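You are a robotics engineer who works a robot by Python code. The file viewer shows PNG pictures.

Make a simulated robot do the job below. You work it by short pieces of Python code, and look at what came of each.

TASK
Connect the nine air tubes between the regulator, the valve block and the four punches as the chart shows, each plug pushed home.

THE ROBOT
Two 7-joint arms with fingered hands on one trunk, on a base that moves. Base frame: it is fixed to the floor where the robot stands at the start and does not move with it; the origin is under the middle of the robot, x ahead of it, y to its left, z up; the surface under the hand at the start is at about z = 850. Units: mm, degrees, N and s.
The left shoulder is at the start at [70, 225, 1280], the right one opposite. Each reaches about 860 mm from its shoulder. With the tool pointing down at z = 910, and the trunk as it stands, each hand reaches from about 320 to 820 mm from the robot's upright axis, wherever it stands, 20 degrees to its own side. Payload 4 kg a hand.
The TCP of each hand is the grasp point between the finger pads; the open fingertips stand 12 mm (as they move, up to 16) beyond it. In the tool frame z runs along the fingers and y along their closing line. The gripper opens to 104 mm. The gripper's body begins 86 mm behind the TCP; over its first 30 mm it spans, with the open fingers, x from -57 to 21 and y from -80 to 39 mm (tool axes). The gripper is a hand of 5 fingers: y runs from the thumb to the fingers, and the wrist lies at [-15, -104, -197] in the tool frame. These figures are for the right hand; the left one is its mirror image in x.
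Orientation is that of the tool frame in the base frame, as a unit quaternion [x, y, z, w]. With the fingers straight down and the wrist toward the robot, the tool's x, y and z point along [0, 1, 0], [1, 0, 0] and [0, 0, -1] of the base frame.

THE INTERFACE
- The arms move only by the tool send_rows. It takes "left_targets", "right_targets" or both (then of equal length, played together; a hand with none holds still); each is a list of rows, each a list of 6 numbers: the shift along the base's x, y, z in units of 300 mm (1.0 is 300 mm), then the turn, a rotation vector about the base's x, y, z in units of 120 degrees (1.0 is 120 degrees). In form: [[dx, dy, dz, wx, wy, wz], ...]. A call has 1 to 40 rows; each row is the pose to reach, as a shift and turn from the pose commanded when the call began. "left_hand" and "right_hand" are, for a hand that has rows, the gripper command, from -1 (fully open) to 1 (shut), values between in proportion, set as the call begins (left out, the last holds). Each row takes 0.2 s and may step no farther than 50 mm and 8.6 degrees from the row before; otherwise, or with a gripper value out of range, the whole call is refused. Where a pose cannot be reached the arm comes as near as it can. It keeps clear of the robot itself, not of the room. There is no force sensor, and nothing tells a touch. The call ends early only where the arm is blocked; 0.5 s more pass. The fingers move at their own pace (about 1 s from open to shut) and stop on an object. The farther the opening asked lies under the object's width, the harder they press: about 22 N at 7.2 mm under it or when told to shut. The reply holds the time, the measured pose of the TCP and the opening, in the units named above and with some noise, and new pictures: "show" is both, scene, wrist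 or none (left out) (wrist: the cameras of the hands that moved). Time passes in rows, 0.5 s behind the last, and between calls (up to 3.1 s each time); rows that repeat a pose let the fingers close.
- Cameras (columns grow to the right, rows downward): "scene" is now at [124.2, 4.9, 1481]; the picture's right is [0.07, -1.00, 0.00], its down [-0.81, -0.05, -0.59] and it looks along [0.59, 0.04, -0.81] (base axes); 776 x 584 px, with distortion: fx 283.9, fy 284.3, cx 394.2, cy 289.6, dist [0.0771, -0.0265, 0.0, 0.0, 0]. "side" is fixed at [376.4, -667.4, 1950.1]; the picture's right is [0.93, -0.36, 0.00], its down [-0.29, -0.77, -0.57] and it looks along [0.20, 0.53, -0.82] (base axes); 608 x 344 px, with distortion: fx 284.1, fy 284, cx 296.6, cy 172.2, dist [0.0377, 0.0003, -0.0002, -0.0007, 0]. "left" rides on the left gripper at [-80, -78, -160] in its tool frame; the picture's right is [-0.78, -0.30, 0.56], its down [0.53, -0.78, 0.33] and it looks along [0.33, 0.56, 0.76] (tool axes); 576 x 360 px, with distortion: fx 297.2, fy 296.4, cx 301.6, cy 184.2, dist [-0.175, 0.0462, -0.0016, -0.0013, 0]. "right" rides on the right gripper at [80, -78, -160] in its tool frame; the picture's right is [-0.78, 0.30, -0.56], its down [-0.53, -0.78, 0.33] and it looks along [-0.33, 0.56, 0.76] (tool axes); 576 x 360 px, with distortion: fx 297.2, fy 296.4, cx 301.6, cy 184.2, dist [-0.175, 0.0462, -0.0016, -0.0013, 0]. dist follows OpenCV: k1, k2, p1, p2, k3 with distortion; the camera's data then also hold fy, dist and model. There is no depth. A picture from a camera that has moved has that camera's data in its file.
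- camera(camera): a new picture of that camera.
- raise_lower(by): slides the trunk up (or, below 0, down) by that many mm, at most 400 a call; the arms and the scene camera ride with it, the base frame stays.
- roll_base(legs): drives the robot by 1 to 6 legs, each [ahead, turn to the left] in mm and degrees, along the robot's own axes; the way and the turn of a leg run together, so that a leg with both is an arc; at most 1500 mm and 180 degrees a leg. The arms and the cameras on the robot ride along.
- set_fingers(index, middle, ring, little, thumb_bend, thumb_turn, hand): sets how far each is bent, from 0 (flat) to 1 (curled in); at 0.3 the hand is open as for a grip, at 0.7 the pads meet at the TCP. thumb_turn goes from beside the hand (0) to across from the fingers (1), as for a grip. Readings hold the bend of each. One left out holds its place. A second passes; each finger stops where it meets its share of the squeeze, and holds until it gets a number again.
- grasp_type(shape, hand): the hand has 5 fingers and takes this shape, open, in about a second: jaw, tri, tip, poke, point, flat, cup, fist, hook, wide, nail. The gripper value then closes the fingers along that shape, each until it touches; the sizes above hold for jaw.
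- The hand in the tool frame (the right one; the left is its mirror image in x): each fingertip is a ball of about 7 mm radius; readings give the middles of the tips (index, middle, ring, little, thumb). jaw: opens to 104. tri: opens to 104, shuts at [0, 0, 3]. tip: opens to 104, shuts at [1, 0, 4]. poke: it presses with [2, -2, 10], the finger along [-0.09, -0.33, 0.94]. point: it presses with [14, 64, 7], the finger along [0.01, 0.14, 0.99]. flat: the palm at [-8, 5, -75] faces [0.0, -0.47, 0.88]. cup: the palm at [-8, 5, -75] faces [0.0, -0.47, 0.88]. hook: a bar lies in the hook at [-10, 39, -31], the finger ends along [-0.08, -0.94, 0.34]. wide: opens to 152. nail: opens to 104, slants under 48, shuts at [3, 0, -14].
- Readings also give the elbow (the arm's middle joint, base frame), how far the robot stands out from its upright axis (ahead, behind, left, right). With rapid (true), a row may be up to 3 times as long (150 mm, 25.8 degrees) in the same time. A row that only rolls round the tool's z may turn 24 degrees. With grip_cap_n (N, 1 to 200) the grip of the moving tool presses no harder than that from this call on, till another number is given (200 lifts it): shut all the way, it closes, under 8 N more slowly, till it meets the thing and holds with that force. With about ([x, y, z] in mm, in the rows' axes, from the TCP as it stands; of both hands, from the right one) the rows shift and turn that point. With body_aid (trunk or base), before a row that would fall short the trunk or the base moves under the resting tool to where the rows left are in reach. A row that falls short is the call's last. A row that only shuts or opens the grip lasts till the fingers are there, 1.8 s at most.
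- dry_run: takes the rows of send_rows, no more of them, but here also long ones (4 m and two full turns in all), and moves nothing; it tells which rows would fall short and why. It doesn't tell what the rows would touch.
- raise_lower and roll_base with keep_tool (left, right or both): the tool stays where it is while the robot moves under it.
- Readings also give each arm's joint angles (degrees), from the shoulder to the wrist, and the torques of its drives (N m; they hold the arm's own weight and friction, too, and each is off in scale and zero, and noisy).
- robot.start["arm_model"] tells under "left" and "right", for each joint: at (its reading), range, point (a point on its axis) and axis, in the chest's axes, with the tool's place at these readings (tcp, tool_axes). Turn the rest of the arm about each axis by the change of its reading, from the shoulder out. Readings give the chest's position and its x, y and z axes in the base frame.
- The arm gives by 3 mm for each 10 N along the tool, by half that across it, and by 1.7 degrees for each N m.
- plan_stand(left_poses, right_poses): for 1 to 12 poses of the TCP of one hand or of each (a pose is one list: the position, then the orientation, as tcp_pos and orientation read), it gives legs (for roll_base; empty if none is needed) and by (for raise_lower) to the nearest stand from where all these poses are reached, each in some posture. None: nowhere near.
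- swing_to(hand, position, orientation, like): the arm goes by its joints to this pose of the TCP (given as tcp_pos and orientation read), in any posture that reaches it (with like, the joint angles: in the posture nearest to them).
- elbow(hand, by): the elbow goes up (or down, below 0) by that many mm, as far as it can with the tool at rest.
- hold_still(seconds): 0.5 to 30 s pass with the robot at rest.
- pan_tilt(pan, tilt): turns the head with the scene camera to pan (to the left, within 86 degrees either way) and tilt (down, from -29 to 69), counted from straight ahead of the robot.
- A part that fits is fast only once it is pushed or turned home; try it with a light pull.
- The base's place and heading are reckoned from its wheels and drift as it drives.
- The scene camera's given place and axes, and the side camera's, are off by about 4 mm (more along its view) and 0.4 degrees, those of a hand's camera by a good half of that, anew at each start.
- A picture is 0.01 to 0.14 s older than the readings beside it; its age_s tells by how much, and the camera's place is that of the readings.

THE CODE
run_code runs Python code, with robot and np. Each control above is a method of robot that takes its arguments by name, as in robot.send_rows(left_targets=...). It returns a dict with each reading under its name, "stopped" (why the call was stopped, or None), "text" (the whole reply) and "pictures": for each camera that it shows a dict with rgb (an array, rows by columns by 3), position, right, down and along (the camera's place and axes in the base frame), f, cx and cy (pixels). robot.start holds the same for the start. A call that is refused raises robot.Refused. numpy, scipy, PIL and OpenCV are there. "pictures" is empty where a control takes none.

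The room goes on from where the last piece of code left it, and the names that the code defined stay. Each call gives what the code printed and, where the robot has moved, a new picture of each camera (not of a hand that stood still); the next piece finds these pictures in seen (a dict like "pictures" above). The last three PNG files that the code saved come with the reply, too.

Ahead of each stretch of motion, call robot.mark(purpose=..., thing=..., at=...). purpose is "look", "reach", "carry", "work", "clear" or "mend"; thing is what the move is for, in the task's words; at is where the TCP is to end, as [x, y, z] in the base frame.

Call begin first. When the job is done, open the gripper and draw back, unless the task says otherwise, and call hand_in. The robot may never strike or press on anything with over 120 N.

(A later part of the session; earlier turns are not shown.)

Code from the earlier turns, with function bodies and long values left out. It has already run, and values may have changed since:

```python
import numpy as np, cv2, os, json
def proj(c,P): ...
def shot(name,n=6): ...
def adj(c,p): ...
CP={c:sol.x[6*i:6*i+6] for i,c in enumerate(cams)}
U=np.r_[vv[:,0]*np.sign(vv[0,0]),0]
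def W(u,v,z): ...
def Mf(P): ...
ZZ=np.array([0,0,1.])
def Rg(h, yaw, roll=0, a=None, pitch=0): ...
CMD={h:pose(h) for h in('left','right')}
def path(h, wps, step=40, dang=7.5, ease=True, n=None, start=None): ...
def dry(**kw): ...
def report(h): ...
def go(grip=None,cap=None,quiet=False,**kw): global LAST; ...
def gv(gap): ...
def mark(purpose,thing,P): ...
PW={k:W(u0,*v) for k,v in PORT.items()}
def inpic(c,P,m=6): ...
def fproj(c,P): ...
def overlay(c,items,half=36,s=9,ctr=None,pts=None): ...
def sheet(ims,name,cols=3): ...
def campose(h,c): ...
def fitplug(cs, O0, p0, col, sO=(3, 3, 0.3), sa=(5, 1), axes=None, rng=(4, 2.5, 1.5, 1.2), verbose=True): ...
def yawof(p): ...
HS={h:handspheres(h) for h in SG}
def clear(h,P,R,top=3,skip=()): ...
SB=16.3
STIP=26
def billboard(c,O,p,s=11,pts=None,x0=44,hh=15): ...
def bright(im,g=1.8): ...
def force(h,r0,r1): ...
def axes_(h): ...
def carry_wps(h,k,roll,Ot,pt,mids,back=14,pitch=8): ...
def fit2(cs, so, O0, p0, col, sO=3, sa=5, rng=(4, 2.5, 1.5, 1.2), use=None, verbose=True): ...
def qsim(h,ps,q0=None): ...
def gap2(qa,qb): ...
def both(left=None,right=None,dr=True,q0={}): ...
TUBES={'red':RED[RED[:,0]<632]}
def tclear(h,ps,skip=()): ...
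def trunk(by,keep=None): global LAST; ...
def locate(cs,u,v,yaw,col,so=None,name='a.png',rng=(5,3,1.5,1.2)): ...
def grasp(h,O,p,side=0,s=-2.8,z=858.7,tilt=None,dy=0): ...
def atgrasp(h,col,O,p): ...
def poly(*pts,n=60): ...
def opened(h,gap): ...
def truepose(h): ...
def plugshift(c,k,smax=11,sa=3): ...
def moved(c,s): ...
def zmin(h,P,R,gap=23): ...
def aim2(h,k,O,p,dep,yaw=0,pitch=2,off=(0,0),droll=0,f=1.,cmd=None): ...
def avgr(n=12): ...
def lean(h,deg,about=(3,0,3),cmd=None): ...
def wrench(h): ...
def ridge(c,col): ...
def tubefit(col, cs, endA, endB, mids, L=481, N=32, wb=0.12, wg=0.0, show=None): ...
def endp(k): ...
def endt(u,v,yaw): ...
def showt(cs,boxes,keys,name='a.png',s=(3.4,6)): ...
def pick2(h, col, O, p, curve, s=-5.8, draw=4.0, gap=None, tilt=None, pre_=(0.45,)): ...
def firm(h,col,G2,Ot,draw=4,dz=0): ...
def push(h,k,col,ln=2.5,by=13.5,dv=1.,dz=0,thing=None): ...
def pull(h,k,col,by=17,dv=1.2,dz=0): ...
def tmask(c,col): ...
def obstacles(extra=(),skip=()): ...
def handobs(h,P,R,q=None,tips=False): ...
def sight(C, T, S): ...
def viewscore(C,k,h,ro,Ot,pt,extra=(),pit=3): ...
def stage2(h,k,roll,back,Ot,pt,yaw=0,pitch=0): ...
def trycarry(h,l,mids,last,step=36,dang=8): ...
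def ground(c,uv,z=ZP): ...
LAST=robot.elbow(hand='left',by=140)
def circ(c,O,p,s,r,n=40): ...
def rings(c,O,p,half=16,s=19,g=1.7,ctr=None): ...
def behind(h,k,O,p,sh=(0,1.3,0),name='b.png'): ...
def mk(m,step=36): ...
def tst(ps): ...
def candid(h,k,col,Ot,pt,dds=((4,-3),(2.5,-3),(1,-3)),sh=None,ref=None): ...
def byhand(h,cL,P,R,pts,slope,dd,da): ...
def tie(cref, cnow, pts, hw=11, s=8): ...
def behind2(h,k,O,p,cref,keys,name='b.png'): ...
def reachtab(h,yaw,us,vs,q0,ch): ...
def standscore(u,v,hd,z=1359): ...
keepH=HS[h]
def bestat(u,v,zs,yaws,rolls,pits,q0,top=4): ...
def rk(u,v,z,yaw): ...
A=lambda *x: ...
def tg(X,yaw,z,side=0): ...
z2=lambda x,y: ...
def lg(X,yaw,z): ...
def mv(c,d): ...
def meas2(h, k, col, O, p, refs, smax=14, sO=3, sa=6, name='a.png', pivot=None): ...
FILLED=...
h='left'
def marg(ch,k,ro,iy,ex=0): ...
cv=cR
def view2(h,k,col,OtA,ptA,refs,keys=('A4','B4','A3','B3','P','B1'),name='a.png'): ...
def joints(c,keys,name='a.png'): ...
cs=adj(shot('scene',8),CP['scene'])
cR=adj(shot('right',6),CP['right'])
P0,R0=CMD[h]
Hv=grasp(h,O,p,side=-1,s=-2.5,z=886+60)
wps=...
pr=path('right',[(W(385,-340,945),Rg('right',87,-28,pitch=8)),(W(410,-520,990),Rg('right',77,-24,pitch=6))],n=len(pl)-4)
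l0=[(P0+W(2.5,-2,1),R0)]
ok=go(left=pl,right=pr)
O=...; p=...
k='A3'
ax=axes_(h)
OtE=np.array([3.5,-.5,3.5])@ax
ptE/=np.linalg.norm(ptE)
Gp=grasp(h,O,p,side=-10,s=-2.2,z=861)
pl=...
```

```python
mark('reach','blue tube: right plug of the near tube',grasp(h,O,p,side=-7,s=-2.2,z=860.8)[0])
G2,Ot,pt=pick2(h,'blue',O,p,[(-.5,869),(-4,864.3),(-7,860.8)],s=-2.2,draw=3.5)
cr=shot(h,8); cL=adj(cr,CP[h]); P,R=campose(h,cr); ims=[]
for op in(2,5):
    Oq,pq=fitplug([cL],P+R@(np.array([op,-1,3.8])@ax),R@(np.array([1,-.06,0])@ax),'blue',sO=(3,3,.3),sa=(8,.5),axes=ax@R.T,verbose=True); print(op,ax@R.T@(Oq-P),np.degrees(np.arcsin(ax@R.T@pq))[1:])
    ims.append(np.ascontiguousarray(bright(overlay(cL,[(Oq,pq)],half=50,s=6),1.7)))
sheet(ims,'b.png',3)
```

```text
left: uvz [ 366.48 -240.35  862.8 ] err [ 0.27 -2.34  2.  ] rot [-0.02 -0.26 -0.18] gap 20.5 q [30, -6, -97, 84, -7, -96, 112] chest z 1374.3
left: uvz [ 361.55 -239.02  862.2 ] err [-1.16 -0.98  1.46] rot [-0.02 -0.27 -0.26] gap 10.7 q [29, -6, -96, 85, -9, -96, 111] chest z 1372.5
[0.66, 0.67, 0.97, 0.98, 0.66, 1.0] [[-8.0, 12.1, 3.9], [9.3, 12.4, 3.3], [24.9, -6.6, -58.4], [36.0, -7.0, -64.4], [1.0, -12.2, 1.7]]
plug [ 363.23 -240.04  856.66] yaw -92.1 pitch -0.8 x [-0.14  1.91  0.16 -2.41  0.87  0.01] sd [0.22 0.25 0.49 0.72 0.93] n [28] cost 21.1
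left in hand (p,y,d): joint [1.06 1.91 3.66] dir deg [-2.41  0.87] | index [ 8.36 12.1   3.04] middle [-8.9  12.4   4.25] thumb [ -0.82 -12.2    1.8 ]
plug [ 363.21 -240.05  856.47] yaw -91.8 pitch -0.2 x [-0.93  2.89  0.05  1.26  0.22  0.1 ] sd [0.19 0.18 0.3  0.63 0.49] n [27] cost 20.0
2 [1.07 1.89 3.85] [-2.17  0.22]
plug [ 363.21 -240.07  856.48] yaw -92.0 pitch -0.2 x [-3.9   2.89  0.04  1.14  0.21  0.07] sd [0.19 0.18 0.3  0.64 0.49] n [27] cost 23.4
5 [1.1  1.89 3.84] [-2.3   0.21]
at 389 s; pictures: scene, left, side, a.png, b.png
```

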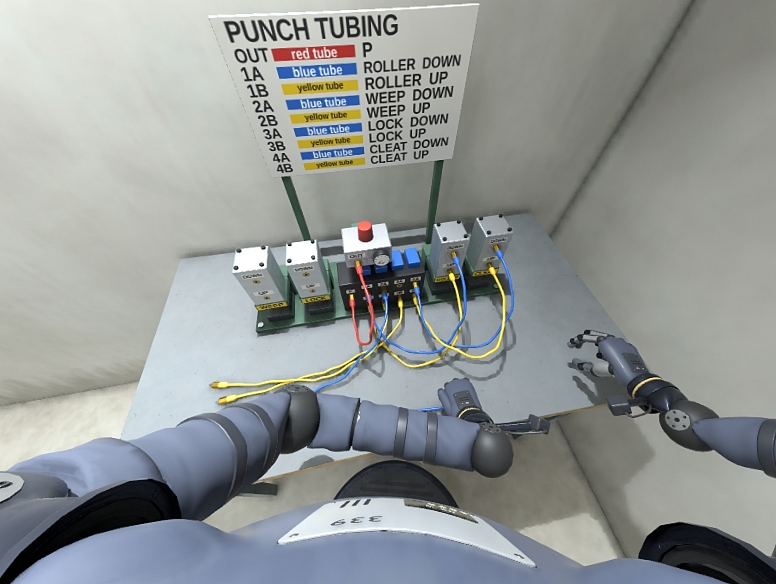

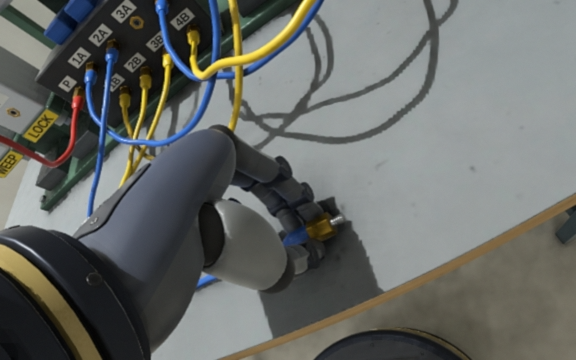

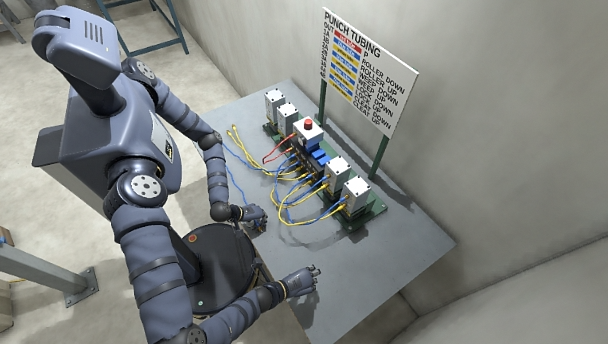

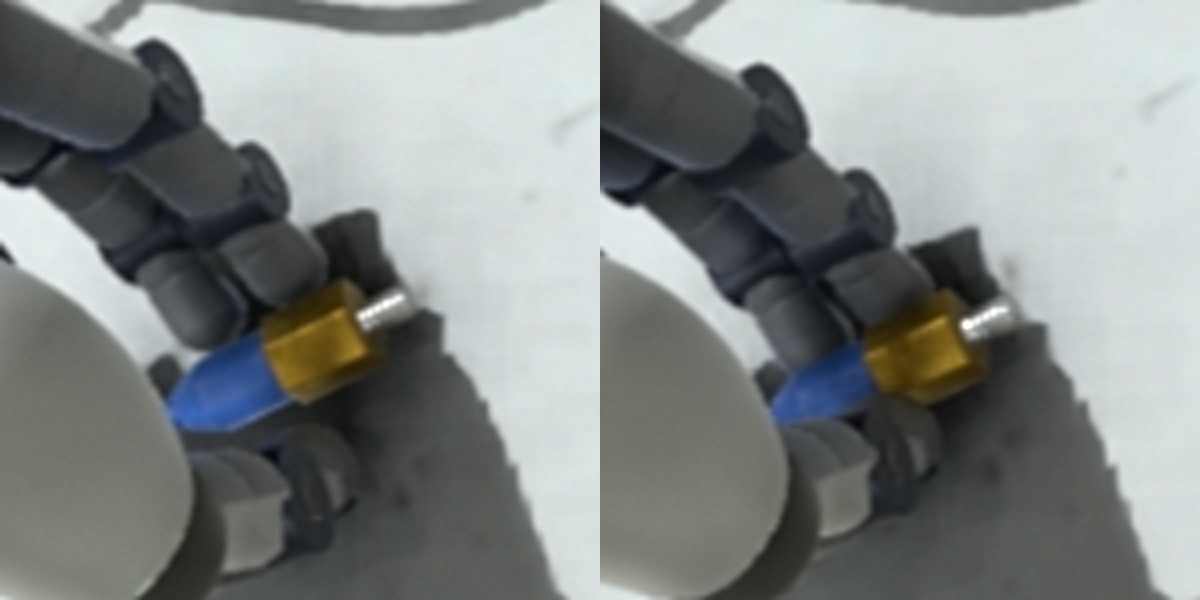

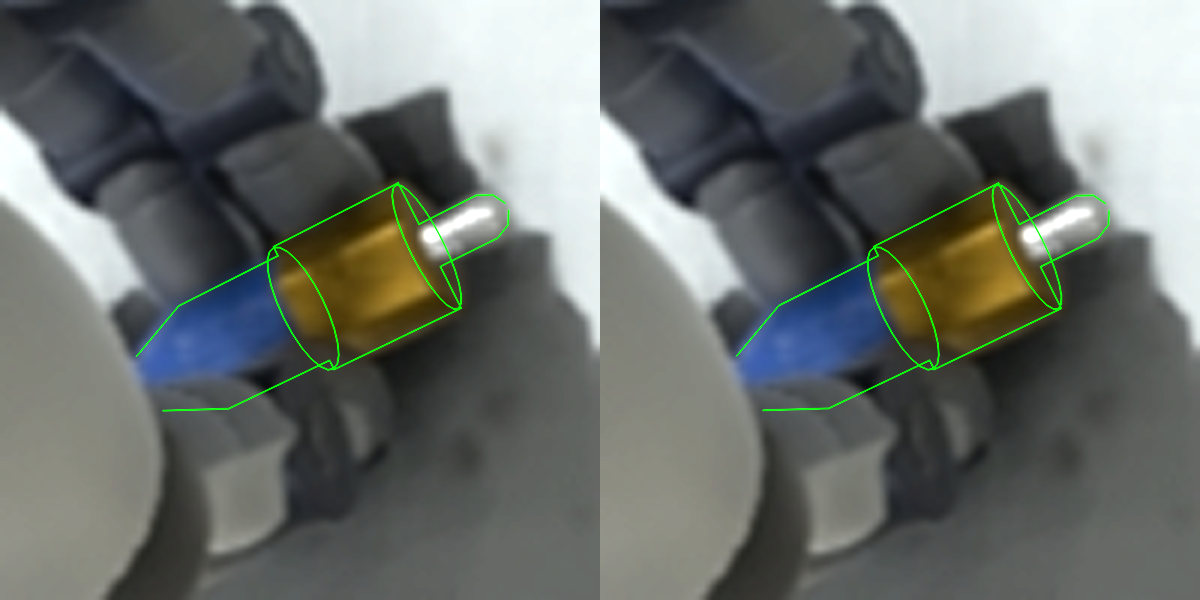

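```python
Ot=np.array([1.9,1.0,2.5])@ax; pt=np.array([1,-.045,0])@ax; pt/=np.linalg.norm(pt); ro=3
mids=[(366,-232,892,-89,-1,1),(422,-192,932,-72,2,1),(505,-160,950,-48,5,0),(578,-152,951,-20,5,0)]
wl=carry_wps(h,k,ro,Ot,pt,mids,back=17,pitch=2); pl=path(h,wl,dang=6.5)
Pv,Rv=W(398,-262,908),Rg('right',92,-30,pitch=8)
pr=path('right',[(W(388,-340,922),Rg('right',88,-29,pitch=8)),(Pv,Rv)],n=9); pr=[CMD['right']]*(len(pl)-9)+pr
qs=both(left=pl,right=pr); print([round(m) for m in qsim(h,pl)[1]],tclear(h,pl,skip=('bd',)),tclear('right',pr))
g=gap2(qs['left'],qs['right']); print(g)
if dry(left=pl,right=pr).startswith('every') and g.min()>60:
    mark('carry','blue tube: 3A',pl[-1][0]); go(left=pl,right=pr); r0=LAST; print(LAST['left_fingertips'])
```

```text
left 16 margin -5 end q [  53  -13  -60   43   18 -114  155] clear (6.3, 'plugA2', 22)
right 16 margin 10 end q [ -6  56 -57 115 -67 -32 119] clear (211.1, 'plugRU', 21)
arms apart 91 at 0
['every row is in reach']
[15, 13, 12, 11, 9, 7, 5, 3, 1, 0, 0, -2, -5, -5, 0, 1] {'red': (31, 9), 'y3': (56, 3), 'bb': (26, 4), 'y4': (41, 10), 'ba': (16, 15), 'y2': (42, 15), 'y1': (51, 15), 'bc': (17, 14)} {'red': (223, 15), 'y3': (65, 15), 'bb': (68, 15), 'y4': (21, 14), 'ba': (54, 14), 'y2': (206, 15), 'y1': (226, 15), 'bc': (218, 15), 'bd': (35, 15)}
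[ 91 101 122 148 174 203 228 229 227 227 221 208 196 189 185 183]
left: uvz [ 623.19 -151.23  953.6 ] err [-0.61  0.57  1.89] rot [-0.16 -0.16 -0.36] gap 9.5 q [62, -10, -85, 45, 47, -108, 165] chest z 1376.3
right: uvz [ 398.84 -261.82  907.6 ] err [ 0.84  0.18 -0.4 ] rot [-0.23  0.23 -0.02] gap 23.1 q [36, 58, -110, 114, -64, -54, 134] chest z 1376.3
[[-10.2, 11.8, 3.6], [8.0, 11.2, 4.2], [25.6, -3.7, -65.7], [36.3, -6.1, -71.4], [-0.2, -11.7, 1.8]]
at 393 s; pictures: scene, right, left, side
```

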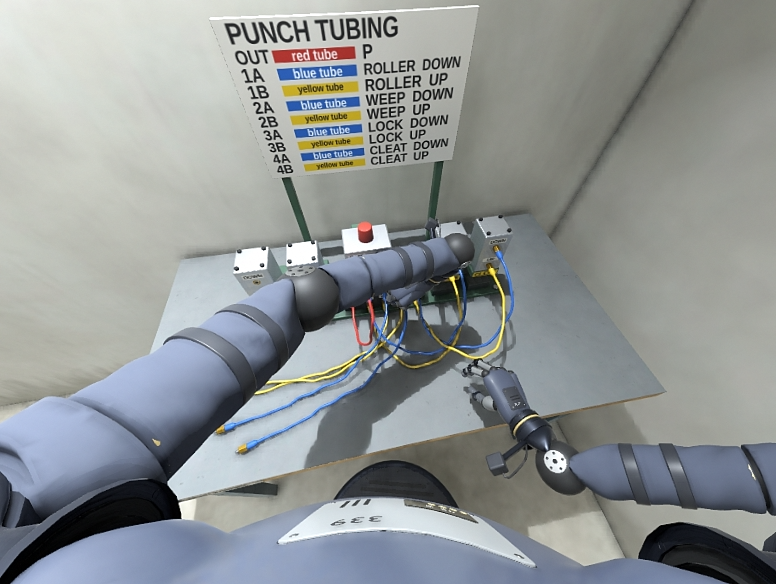

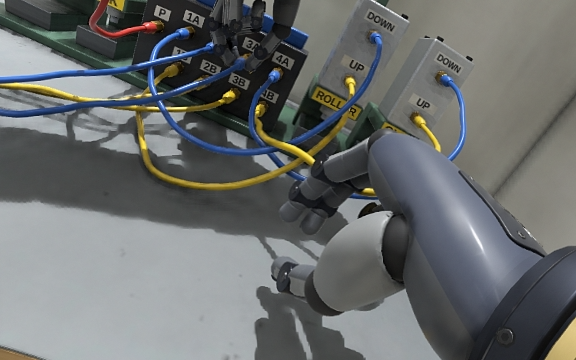

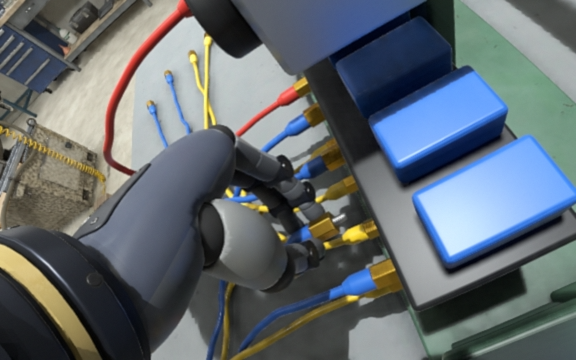

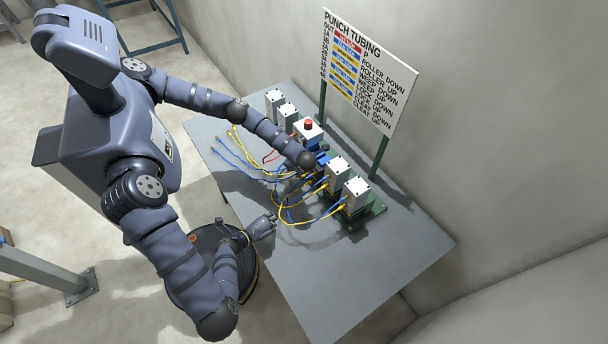

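```python
def tied(o,keys):
    cN=adj(shot(o,12),CP[o]); t=np.array(tie(cv,cN,[PW[q]+17*ZZ for q in keys])); t=t[t[:,2]>.85]; sh=np.median(t[:,:2],0); print('tie',t.tolist()); return moved(cN,W(0,*sh))
cR=tied('right',('A4','B4','B3','B2','P','RU'))
cLr=shot('left',10); cL0=adj(cLr,CP['left']); ds={}
for kk in('P','A1','A2','B1','B2','B3','B4','A4'):
    if inpic(cL0,PW[kk]-20*U): ds[kk]=plugshift(cL0,kk)[0]; print(kk,Mf(ds[kk]).round(1))
dL=np.median([ds[q] for q in('P','A1','B2','B3','A4')],0); cL=mv(cL0,-dL); P,R=campose(h,cLr); P=P-dL; print(Mf(dL),Mf(P-CMD[h][0])); ims=[]; cand=[]
for dd,da in((4.5,0),(3,0),(3,-3),(1.5,-3)):
    p0=R@(np.array([1,-.05,np.tan(np.radians(da))])@ax); p0/=np.linalg.norm(p0)
    Oq,pq=fitplug([cL],P+R@(np.array([1.5+(3-dd)*.45,.5-(3-dd)*.5,dd])@ax),p0,'blue',sO=(2,2,.1),sa=(5,.2),axes=ax@R.T,verbose=False); cand.append((Oq,pq))
    print(dd,da,'in hand',(ax@R.T@(Oq-P)).round(1),np.degrees(np.arcsin(ax@R.T@pq))[1:].round(1),'tip',Mf(Oq+pq*STIP-PW[k]).round(1),'yaw %.1f pitch %.1f'%(yawof(pq),np.degrees(np.arcsin(pq[2])))); ims.append(rings(cR,Oq,pq,ctr=cand[0][0]-6*cand[0][1]))
sheet(ims+[rings(cR,PW['A4']-SB*U,U),np.ascontiguousarray(bright(overlay(cL,[cand[2]],half=50,s=6,pts=[PW[k]]),1.6))],'a.png',3)
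```

```text
tie [[0.75, -0.75, 0.98], [0.75, -0.5, 0.87], [0.75, -0.5, 0.97], [0.25, -0.5, 0.91], [0.75, -1.0, 0.98]]
P [0.5 0.4 0.5]
A1 [ 1.  -0.6 -0.5]
A2 [ 0.2 -2.  -1.2]
B1 [ 0.2 -0.4 -0.2]
B2 [ 0.2 -0.6 -0.2]
B3 [ 0.6 -1.6 -0.5]
B4 [ 0.7 -0.8 -0.2]
A4 [ 0.6 -1.  -0.2]
[ 0.67 -0.74 -0.24] [-1.5  -0.45  1.18]
4.5 0 in hand [3.1 1.8 4.5] [-3.1  0. ] tip [-17.2  -0.1  -1.3] yaw -0.9 pitch 2.2
3 0 in hand [3.6 1.1 3. ] [-3.3  0. ] tip [-16.8  -0.8   0.2] yaw -1.1 pitch 2.2
3 -3 in hand [4.  1.2 3. ] [-5. -3.] tip [-16.4  -1.4   1.6] yaw -2.7 pitch 5.2
1.5 -3 in hand [4.6 0.3 1.5] [-4.2 -3. ] tip [-15.9  -1.8   3.2] yaw -1.8 pitch 5.2
at 393 s; pictures: a.png
```

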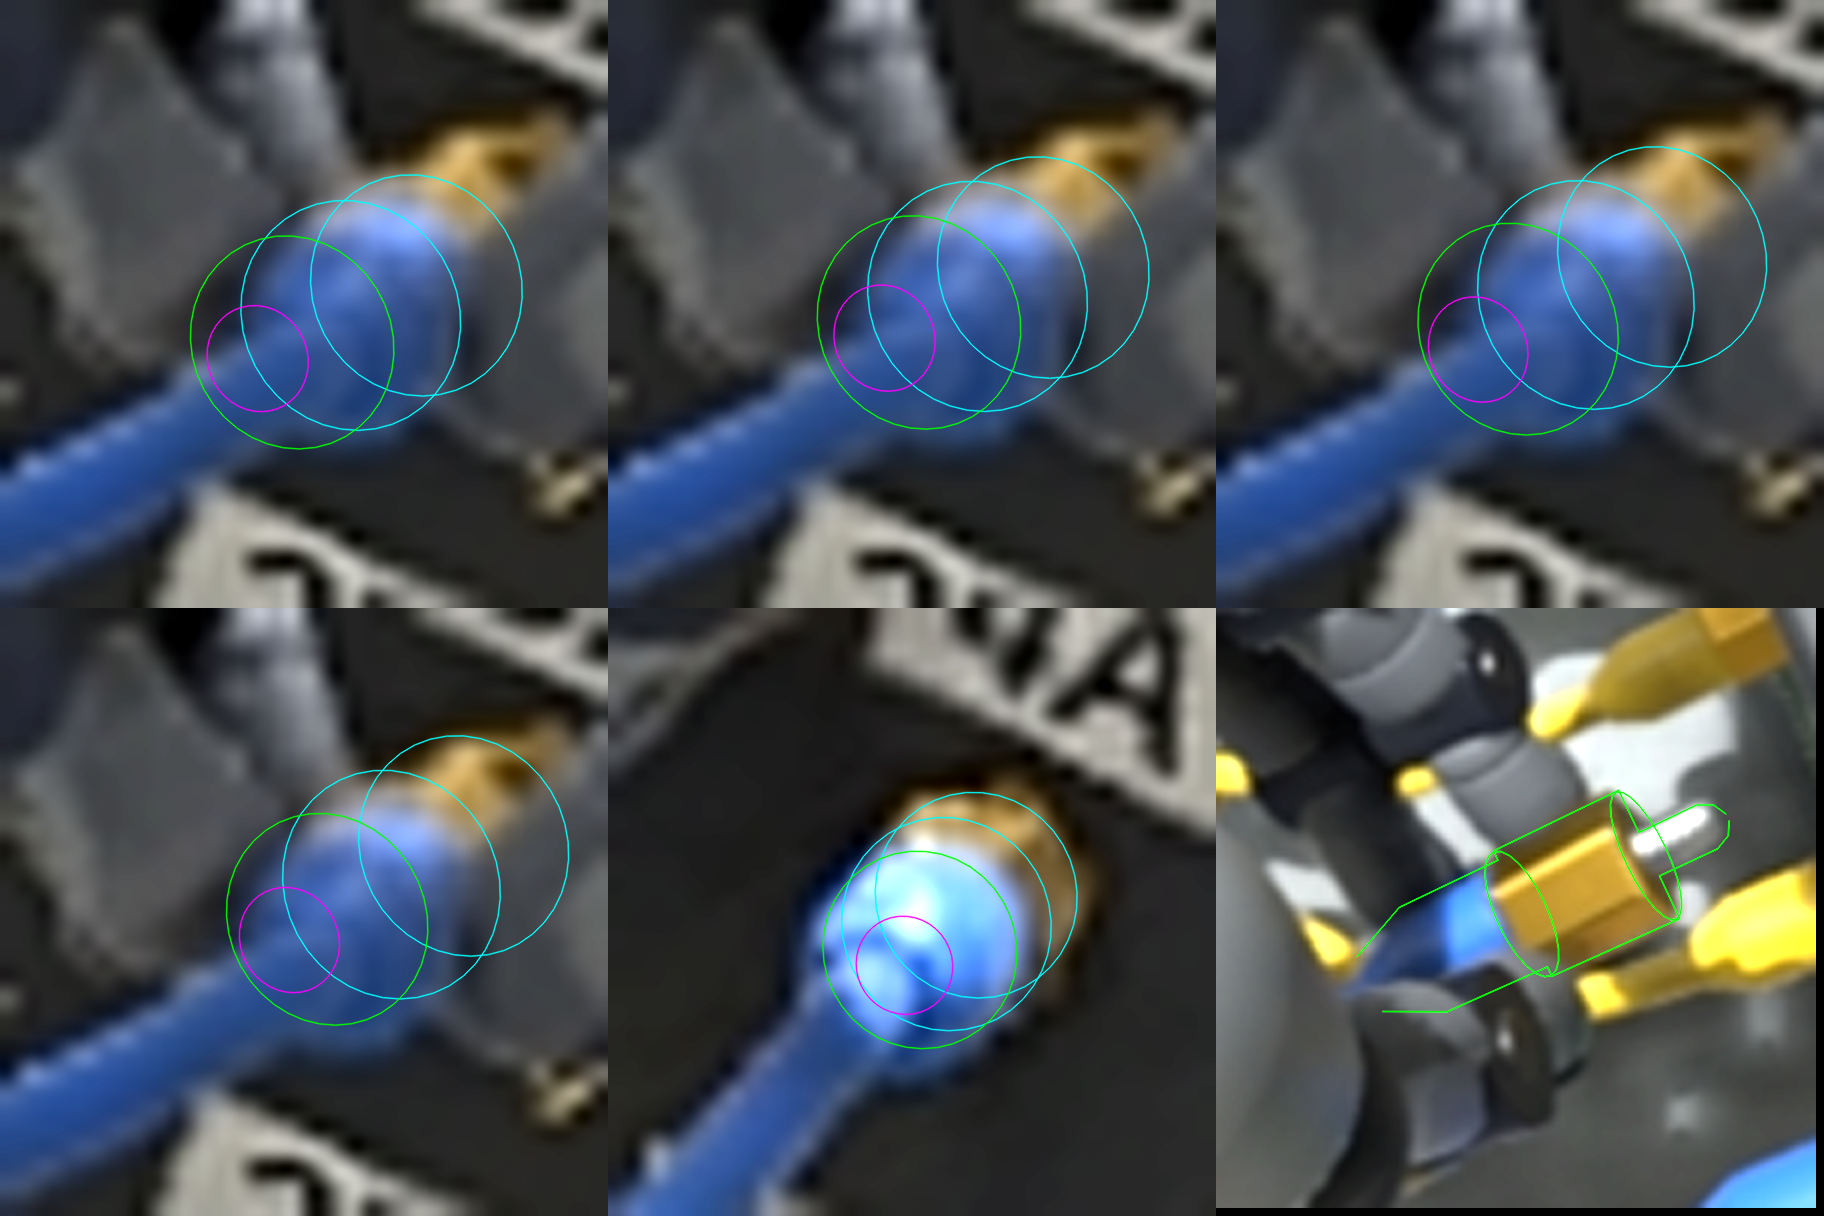

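```python
ims=[bright(billboard(cL,PW[q]-SB*U,U,x0=18,s=11,hh=11),1.7) for q in('A1','A2','B2','B3','B4','A4')]
sheet(ims,'a.png',3)
im=np.ascontiguousarray(bright(overlay(cR,[],half=16,s=19,ctr=cand[0][0]-6*cand[0][1]),3.0)); im2=rings(cR,PW[k]-SB*U,U,ctr=cand[0][0]-6*cand[0][1])
Oj,pj,Os=fit2([cL,cR],[.6,.4],cand[1][0],cand[1][1],'blue',3,5,(4,2.5,1.5,1.2),[lambda s:s<17,lambda s:s<3],verbose=False); print(Mf(Oj+pj*STIP-PW[k]),yawof(pj),np.degrees(np.arcsin(pj[2])),[Mf(x-Oj) for x in Os])
sheet([im,im2,rings(cR,Oj,pj,ctr=cand[0][0]-6*cand[0][1])],'b.png',3)
```

```text
[-17.27  -0.29  -3.25] 2.014092643946761 -1.8626170025607514 [array([-0.11,  1.04,  0.44]), array([ 0.05, -0.48, -0.23])]
at 393 s; pictures: a.png, b.png
```

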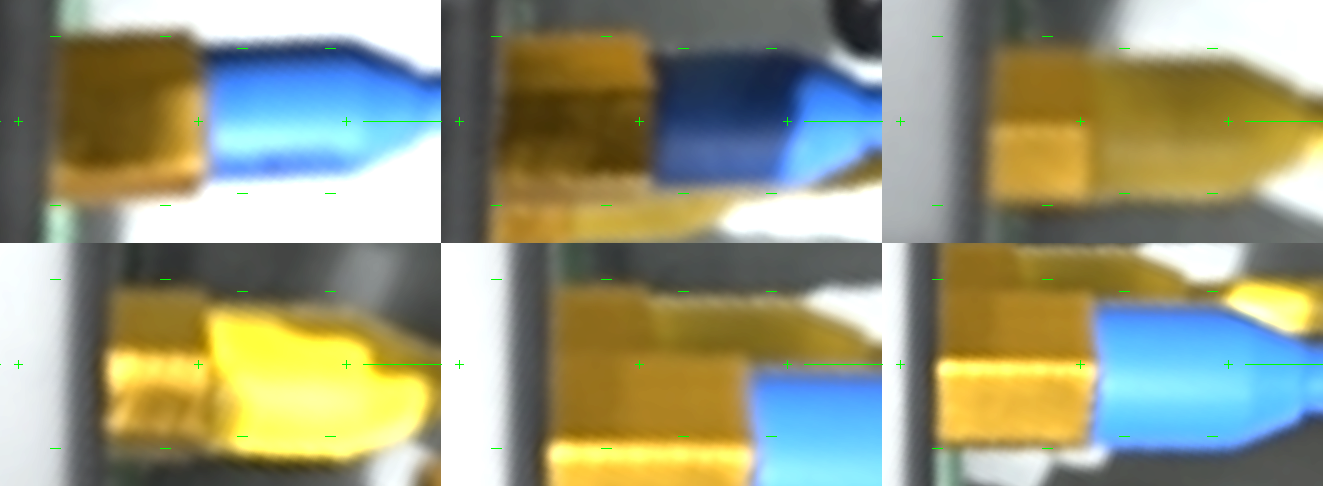

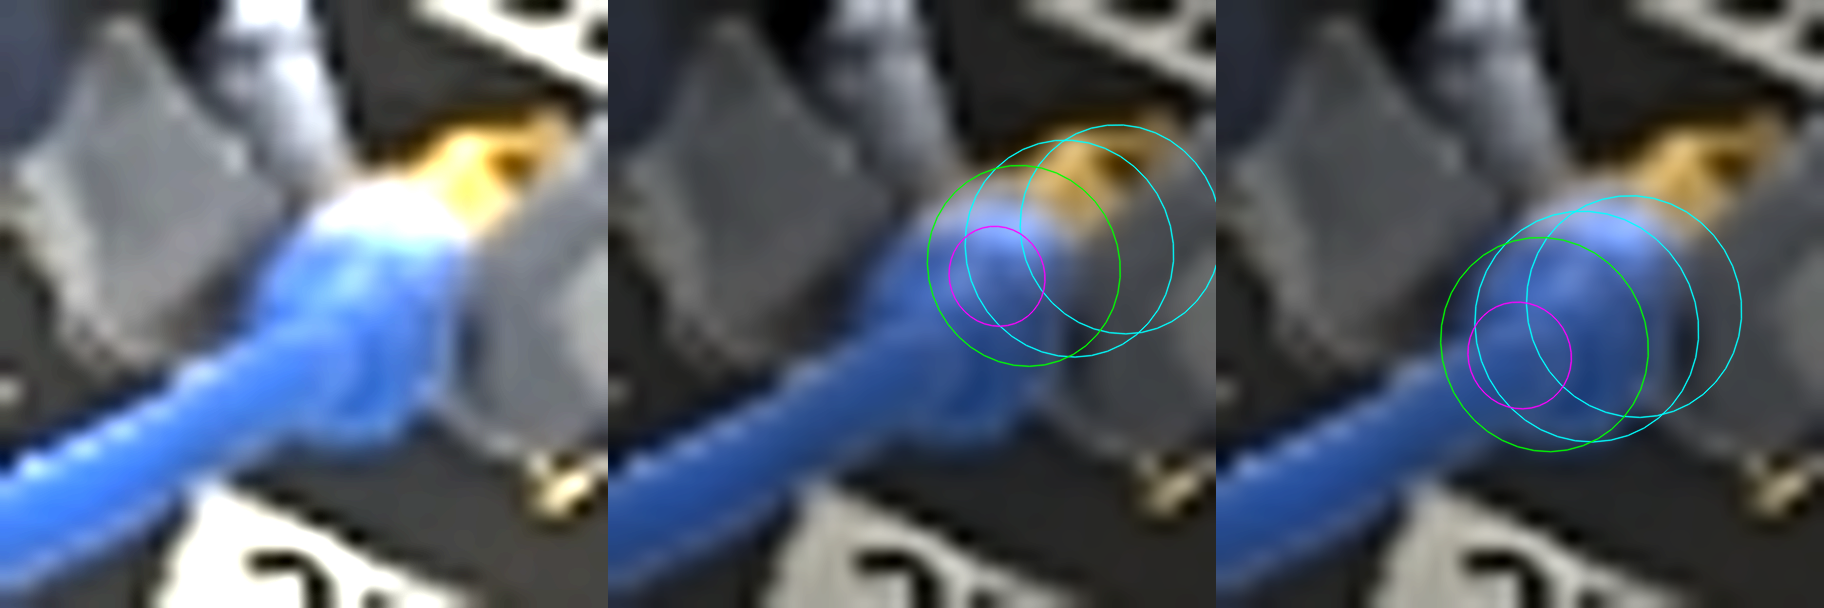

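```python
def tipsview(c,P,R,h,ctr,half=24,s=13,g=2.2,plugs=()):
    im=np.ascontiguousarray(bright(overlay(c,[],half=half,s=s,ctr=ctr),g)); uv=proj(c,ctr)[0]; x0=int(uv[0])-half; y0=int(uv[1])-half
    def draw(X,r,colr):
        a=X-c['position']; a/=np.linalg.norm(a); e1=np.cross(a,ZZ); e1/=np.linalg.norm(e1); e2=np.cross(a,e1); th=np.linspace(0,2*np.pi,40)
        q=((fproj(c,X+r*(np.outer(np.cos(th),e1)+np.outer(np.sin(th),e2)))-[x0,y0]+.5)*s-.5)*16; cv2.polylines(im,[q.astype(np.int32)],False,colr,1,cv2.LINE_AA,4)
    for i in(0,1,4): draw(P+R@np.array(LAST[h+'_fingertips'][i]),7,(255,0,0))
    for O_,p_ in plugs: draw(O_-13.5*p_,6.55,(0,255,0))
    return im
sheet([tipsview(cR,P,R,h,cand[1][0],plugs=[cand[1]]),tipsview(cL,P,R,h,cand[1][0],half=44,s=7,g=1.6)],'a.png',2)
```

```text
at 393 s; pictures: a.png
```

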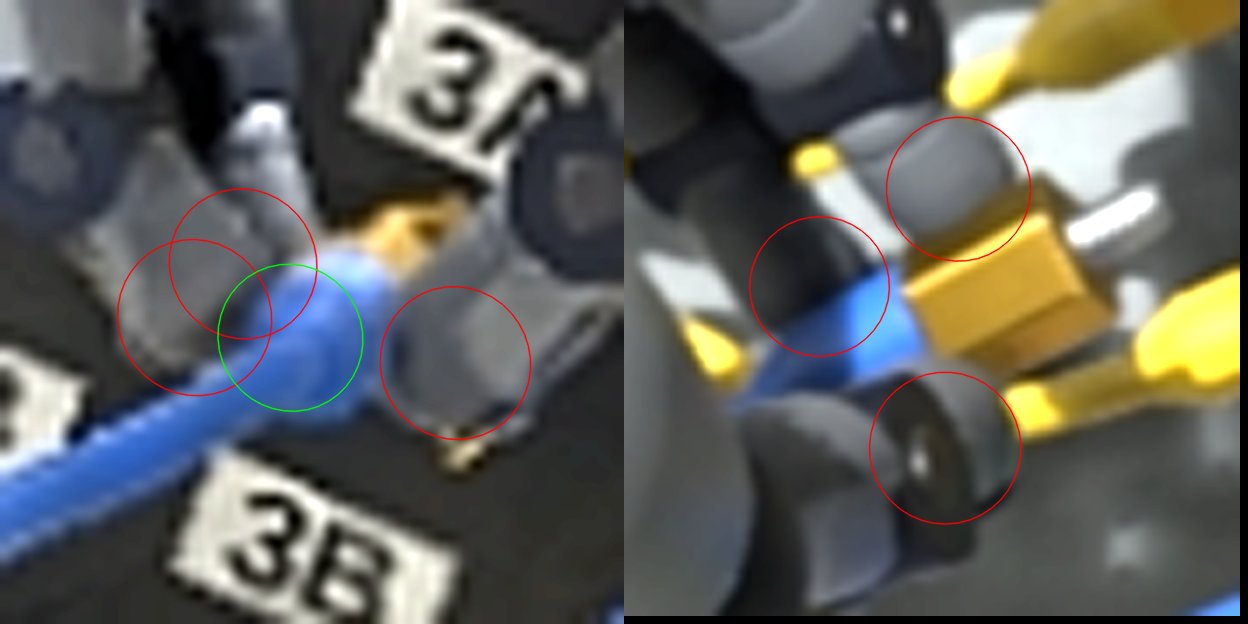

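```python
p0=R@(np.array([1,-.06,np.tan(np.radians(-1))])@ax); p0/=np.linalg.norm(p0)
Oq,pq=fitplug([cL],P+R@(np.array([3.4,1.4,3.6])@ax),p0,'blue',sO=(2,2,.1),sa=(5,.2),axes=ax@R.T,verbose=False)
OtA=R.T@(Oq-P); ptA=R.T@pq; O3=Oq+W(0,-1.0,0); p3=pq; print(Mf(O3+p3*STIP-PW[k]),yawof(p3),np.degrees(np.arcsin(p3[2])))
ps=[aim2(h,k,O3,p3,-9,pitch=3,f=.8,off=(-.2,0)),aim2(h,k,O3,p3,-2,pitch=3),aim2(h,k,O3,p3,2.5,pitch=3,off=(.1,.4)),aim2(h,k,O3,p3,6,pitch=3,off=(.3,1.1)),aim2(h,k,O3,p3,8.5,pitch=3,off=(.5,1.6))]
fin=lean(h,2.5,(9,0,4),aim2(h,k,O3,p3,22,pitch=3,off=(.5,1.6))); t=dry(left=ps+[fin]); print(t[:40],clear(h,fin[0]-12.3*U,fin[1],top=4),[round(m) for m in qsim(h,ps+[fin])[1]])
if t.startswith('every'):
    Pb=truepose(h)[0]; mark('work','blue tube: 3A',ps[-1][0]); go(left=ps); print('adv',Mf(truepose(h)[0]-Pb)); O3,p3=view2(h,k,'blue',OtA,ptA,('A1','A4','P'),keys=('A4','B4','B3','B2','P')); wrench(h)
```

```text
[-16.78  -1.76   0.06] -1.5584199016107656 3.1837204311451974
every row is in reach
left fingertips at [(4.5, 'plugA2', 23), (4.9, 'block', 24), (7.3, 'plugA4', 31), (10.7, 'gauge', 13)] [7, 6, 5, 5, 5, 3]
left: uvz [ 643.87 -152.73  954.4 ] err [-5.2  -2.43  1.07] rot [ 0.04 -0.1  -0.04] gap 9.2 q [64, -14, -84, 33, 47, -104, 160] chest z 1377.1
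adv [21.88 -0.92  0.63]
cam [[0.0, -0.9, -0.7], [-0.3, -0.7, -0.0], [-0.6, -0.2, 0.1]] tie [ 2.38 -1.  ] 4 
 tip [ 4.5 -0.2  0.2] yaw 1.3 pitch 2.9 in hand [2.2 1.6 3.6] was [3.6 1.4 3.6] true-cmd [-4.  -2.9 -0. ] F [7.4 0.8 2.5] [[7.1, 11.5, 3.4], [-9.3, 10.9, 3.7], [-1.9, -10.8, 2.3]]
dt [ 4.49  1.81 -1.23 -2.46 -1.28  0.59  0.13] per N at tcp [ 0.41  0.32 -0.05 -0.14 -0.19  0.11  0.03] ratio [11.  6. 27. 18.  7.  6.  4.] F [ 25. -18.  -7.] M [4.8 3.1 1.9]
at 394 s; pictures: scene, left, side, a.png
```

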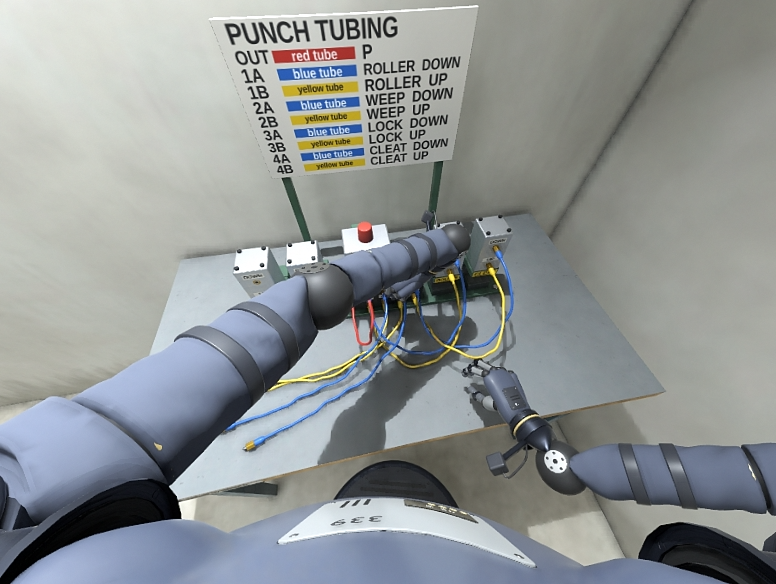

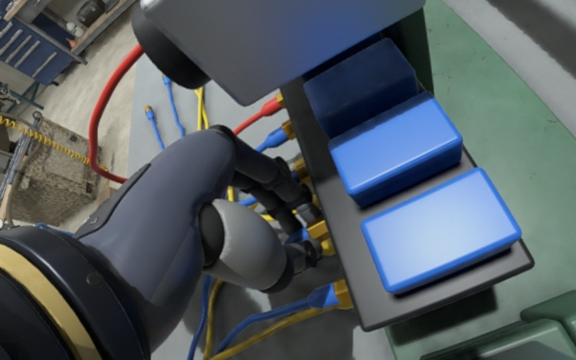

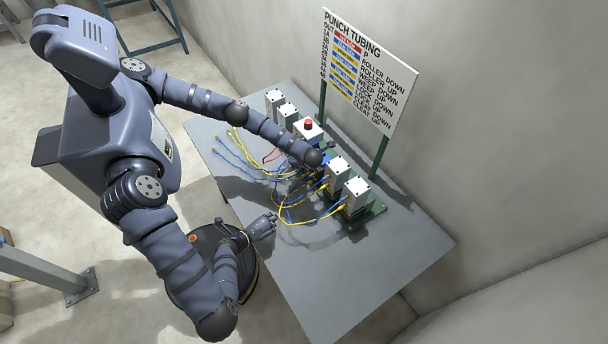

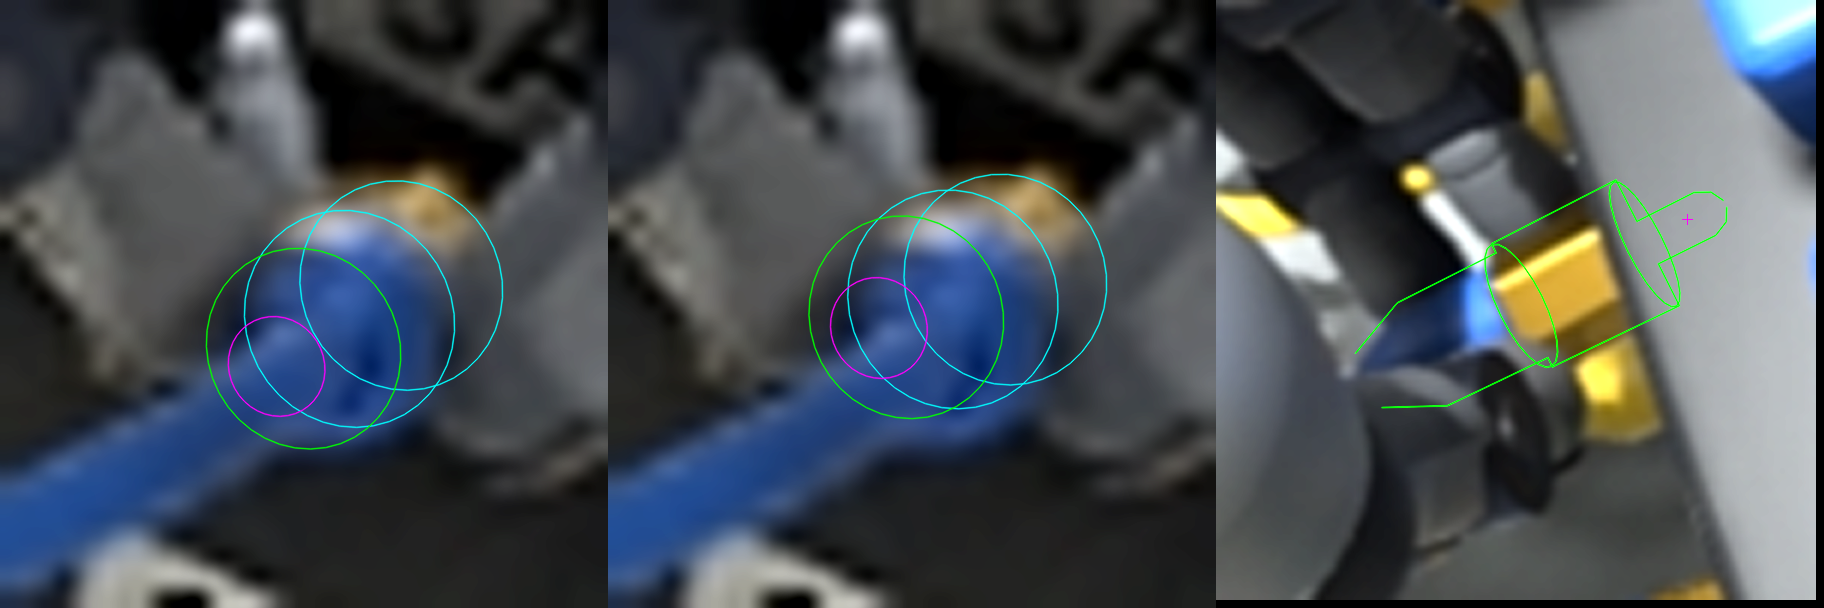

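```python
a=lean(h,.8,(9,0,4)); b=lean(h,1.5,(9,0,4)); ps=[(a[0]+W(2,1.5,.5),a[1]),(b[0]+W(5.8,2.3,.9),b[1]),(b[0]+W(9.6,2.9,1.0),b[1]),(b[0]+W(13,3.3,1.0),b[1])]
t=dry(left=ps); print(t[:30]); Pb=truepose(h)[0]
if t.startswith('every'):
    mark('work','blue tube: 3A',ps[-1][0]); go(left=ps); print('adv',Mf(truepose(h)[0]-Pb),'F',force(h,r0,LAST),[(axes_(h)@np.array(LAST[h+'_fingertips'][i])).round(1).tolist() for i in(0,1,4)])
    cO,cI=behind2(h,'A3',PW['A3']-SB*U,U,cv,('A4','B4','B2','B3','P')); joints(cO,('P','A1','A3','A4','B3'))
```

```text
every row is in reach
left fin
left: uvz [ 653.05 -149.78  954.7 ] err [-8.93 -2.77  0.61] rot [-0.12  0.6  -0.11] gap 8.7 q [64, -15, -84, 29, 46, -103, 159] chest z 1376.2
adv [7.63 2.07 1.31] F [17.62  0.7  -0.2 ] [[7.5, 11.9, 3.4], [-8.0, 10.8, 3.5], [-3.3, -11.3, 3.1]]
tie [1.5 1. ] 4
at 396 s; pictures: scene, left, side, b.png, a.png
```

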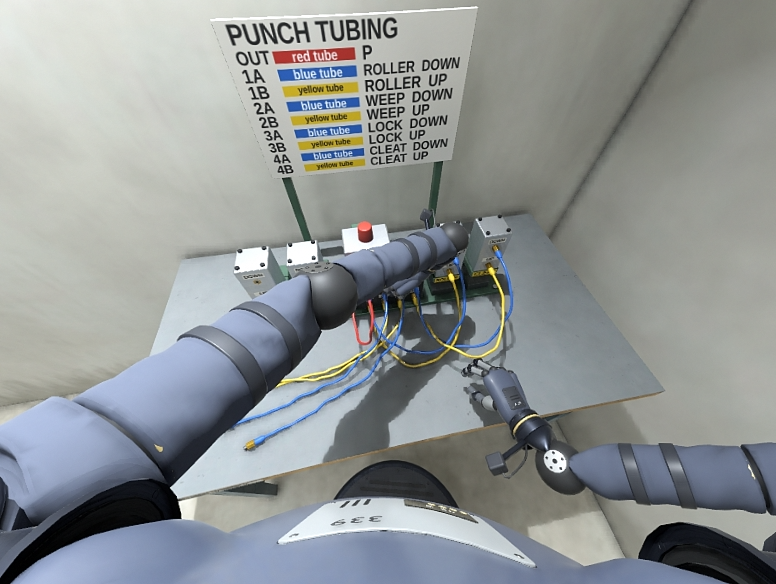

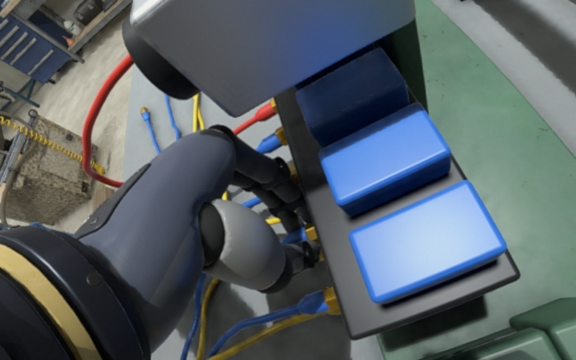

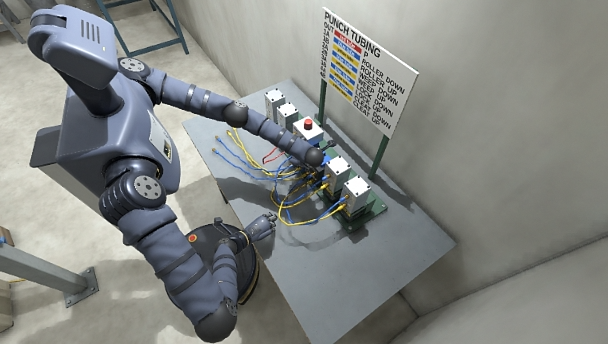

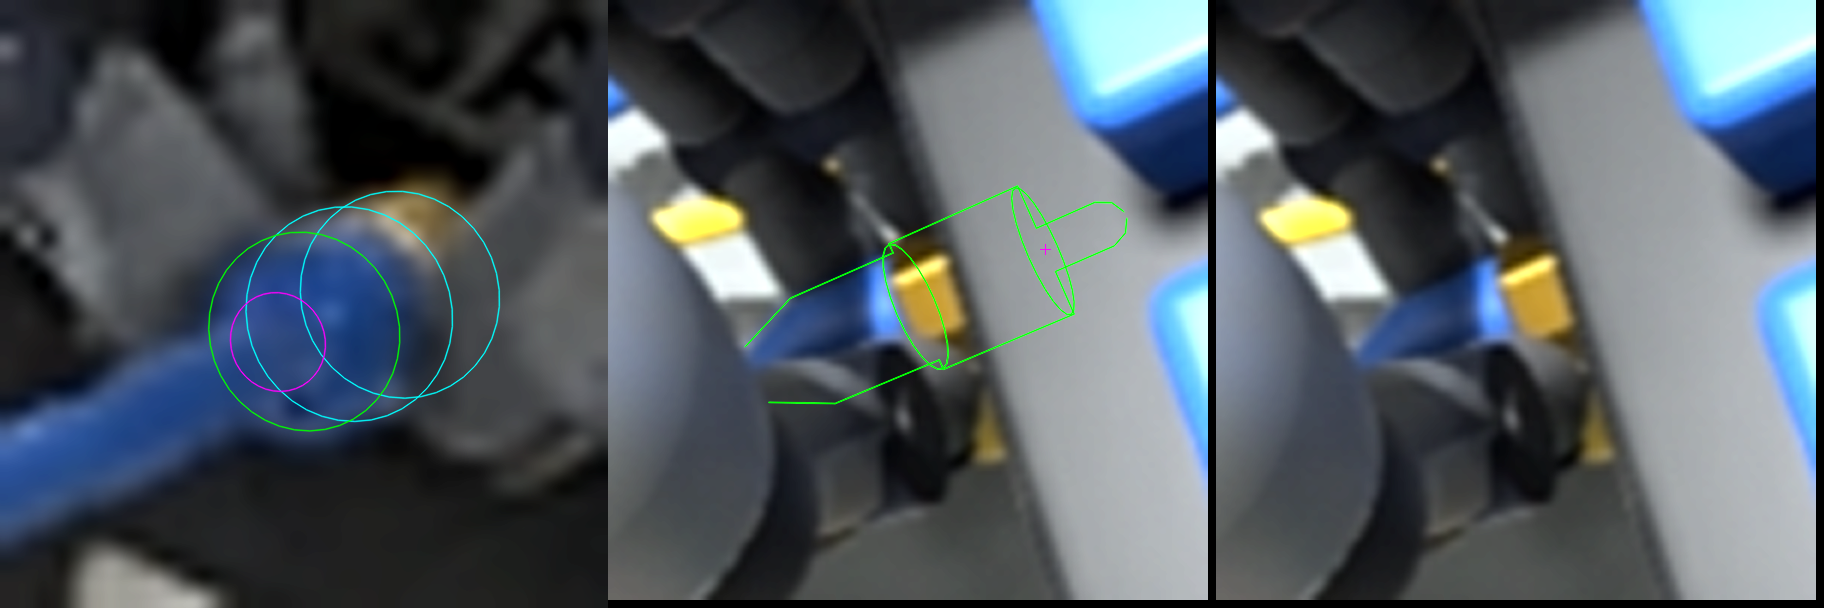

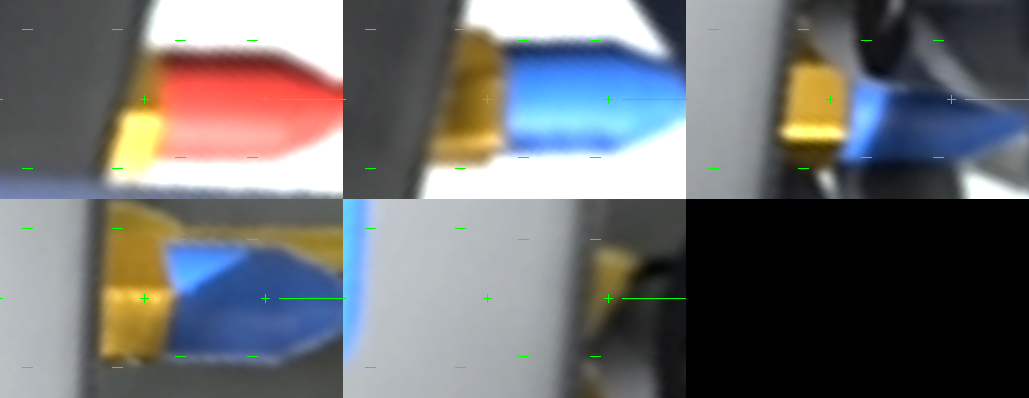

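```python
P0,R0=CMD[h]; P1=P0+W(-17,-2.2,-.8); Pb=truepose(h)[0]
mark('work','blue tube: 3A',P1); go(left=[(P0+(P1-P0)*f,R0) for f in(.55,1)]); print('adv',Mf(truepose(h)[0]-Pb),'F',force(h,r0,LAST),[(axes_(h)@np.array(LAST[h+'_fingertips'][i])).round(1).tolist() for i in(0,1,4)])
cO,cI=behind2(h,'A3',PW['A3']-SB*U,U,cv,('A4','B4','B2','B3','P')); joints(cO,('P','A1','A3','A4','A2'))
```

```text
left: uvz [ 647.16 -150.4   954.6 ] err [ 2.19 -1.18  1.31] rot [-0.31 -0.55 -0.31] gap 8.6 q [63, -12, -84, 37, 45, -105, 163] chest z 1374.5
adv [-4.84  0.3  -1.6 ] F [-1.93  1.77  0.73] [[7.1, 10.3, 2.5], [-7.3, 10.4, 3.6], [2.5, -12.1, 2.2]]
tie [-0.25 -0.25] 3
at 396 s; pictures: scene, right, left, side, b.png, a.png
```

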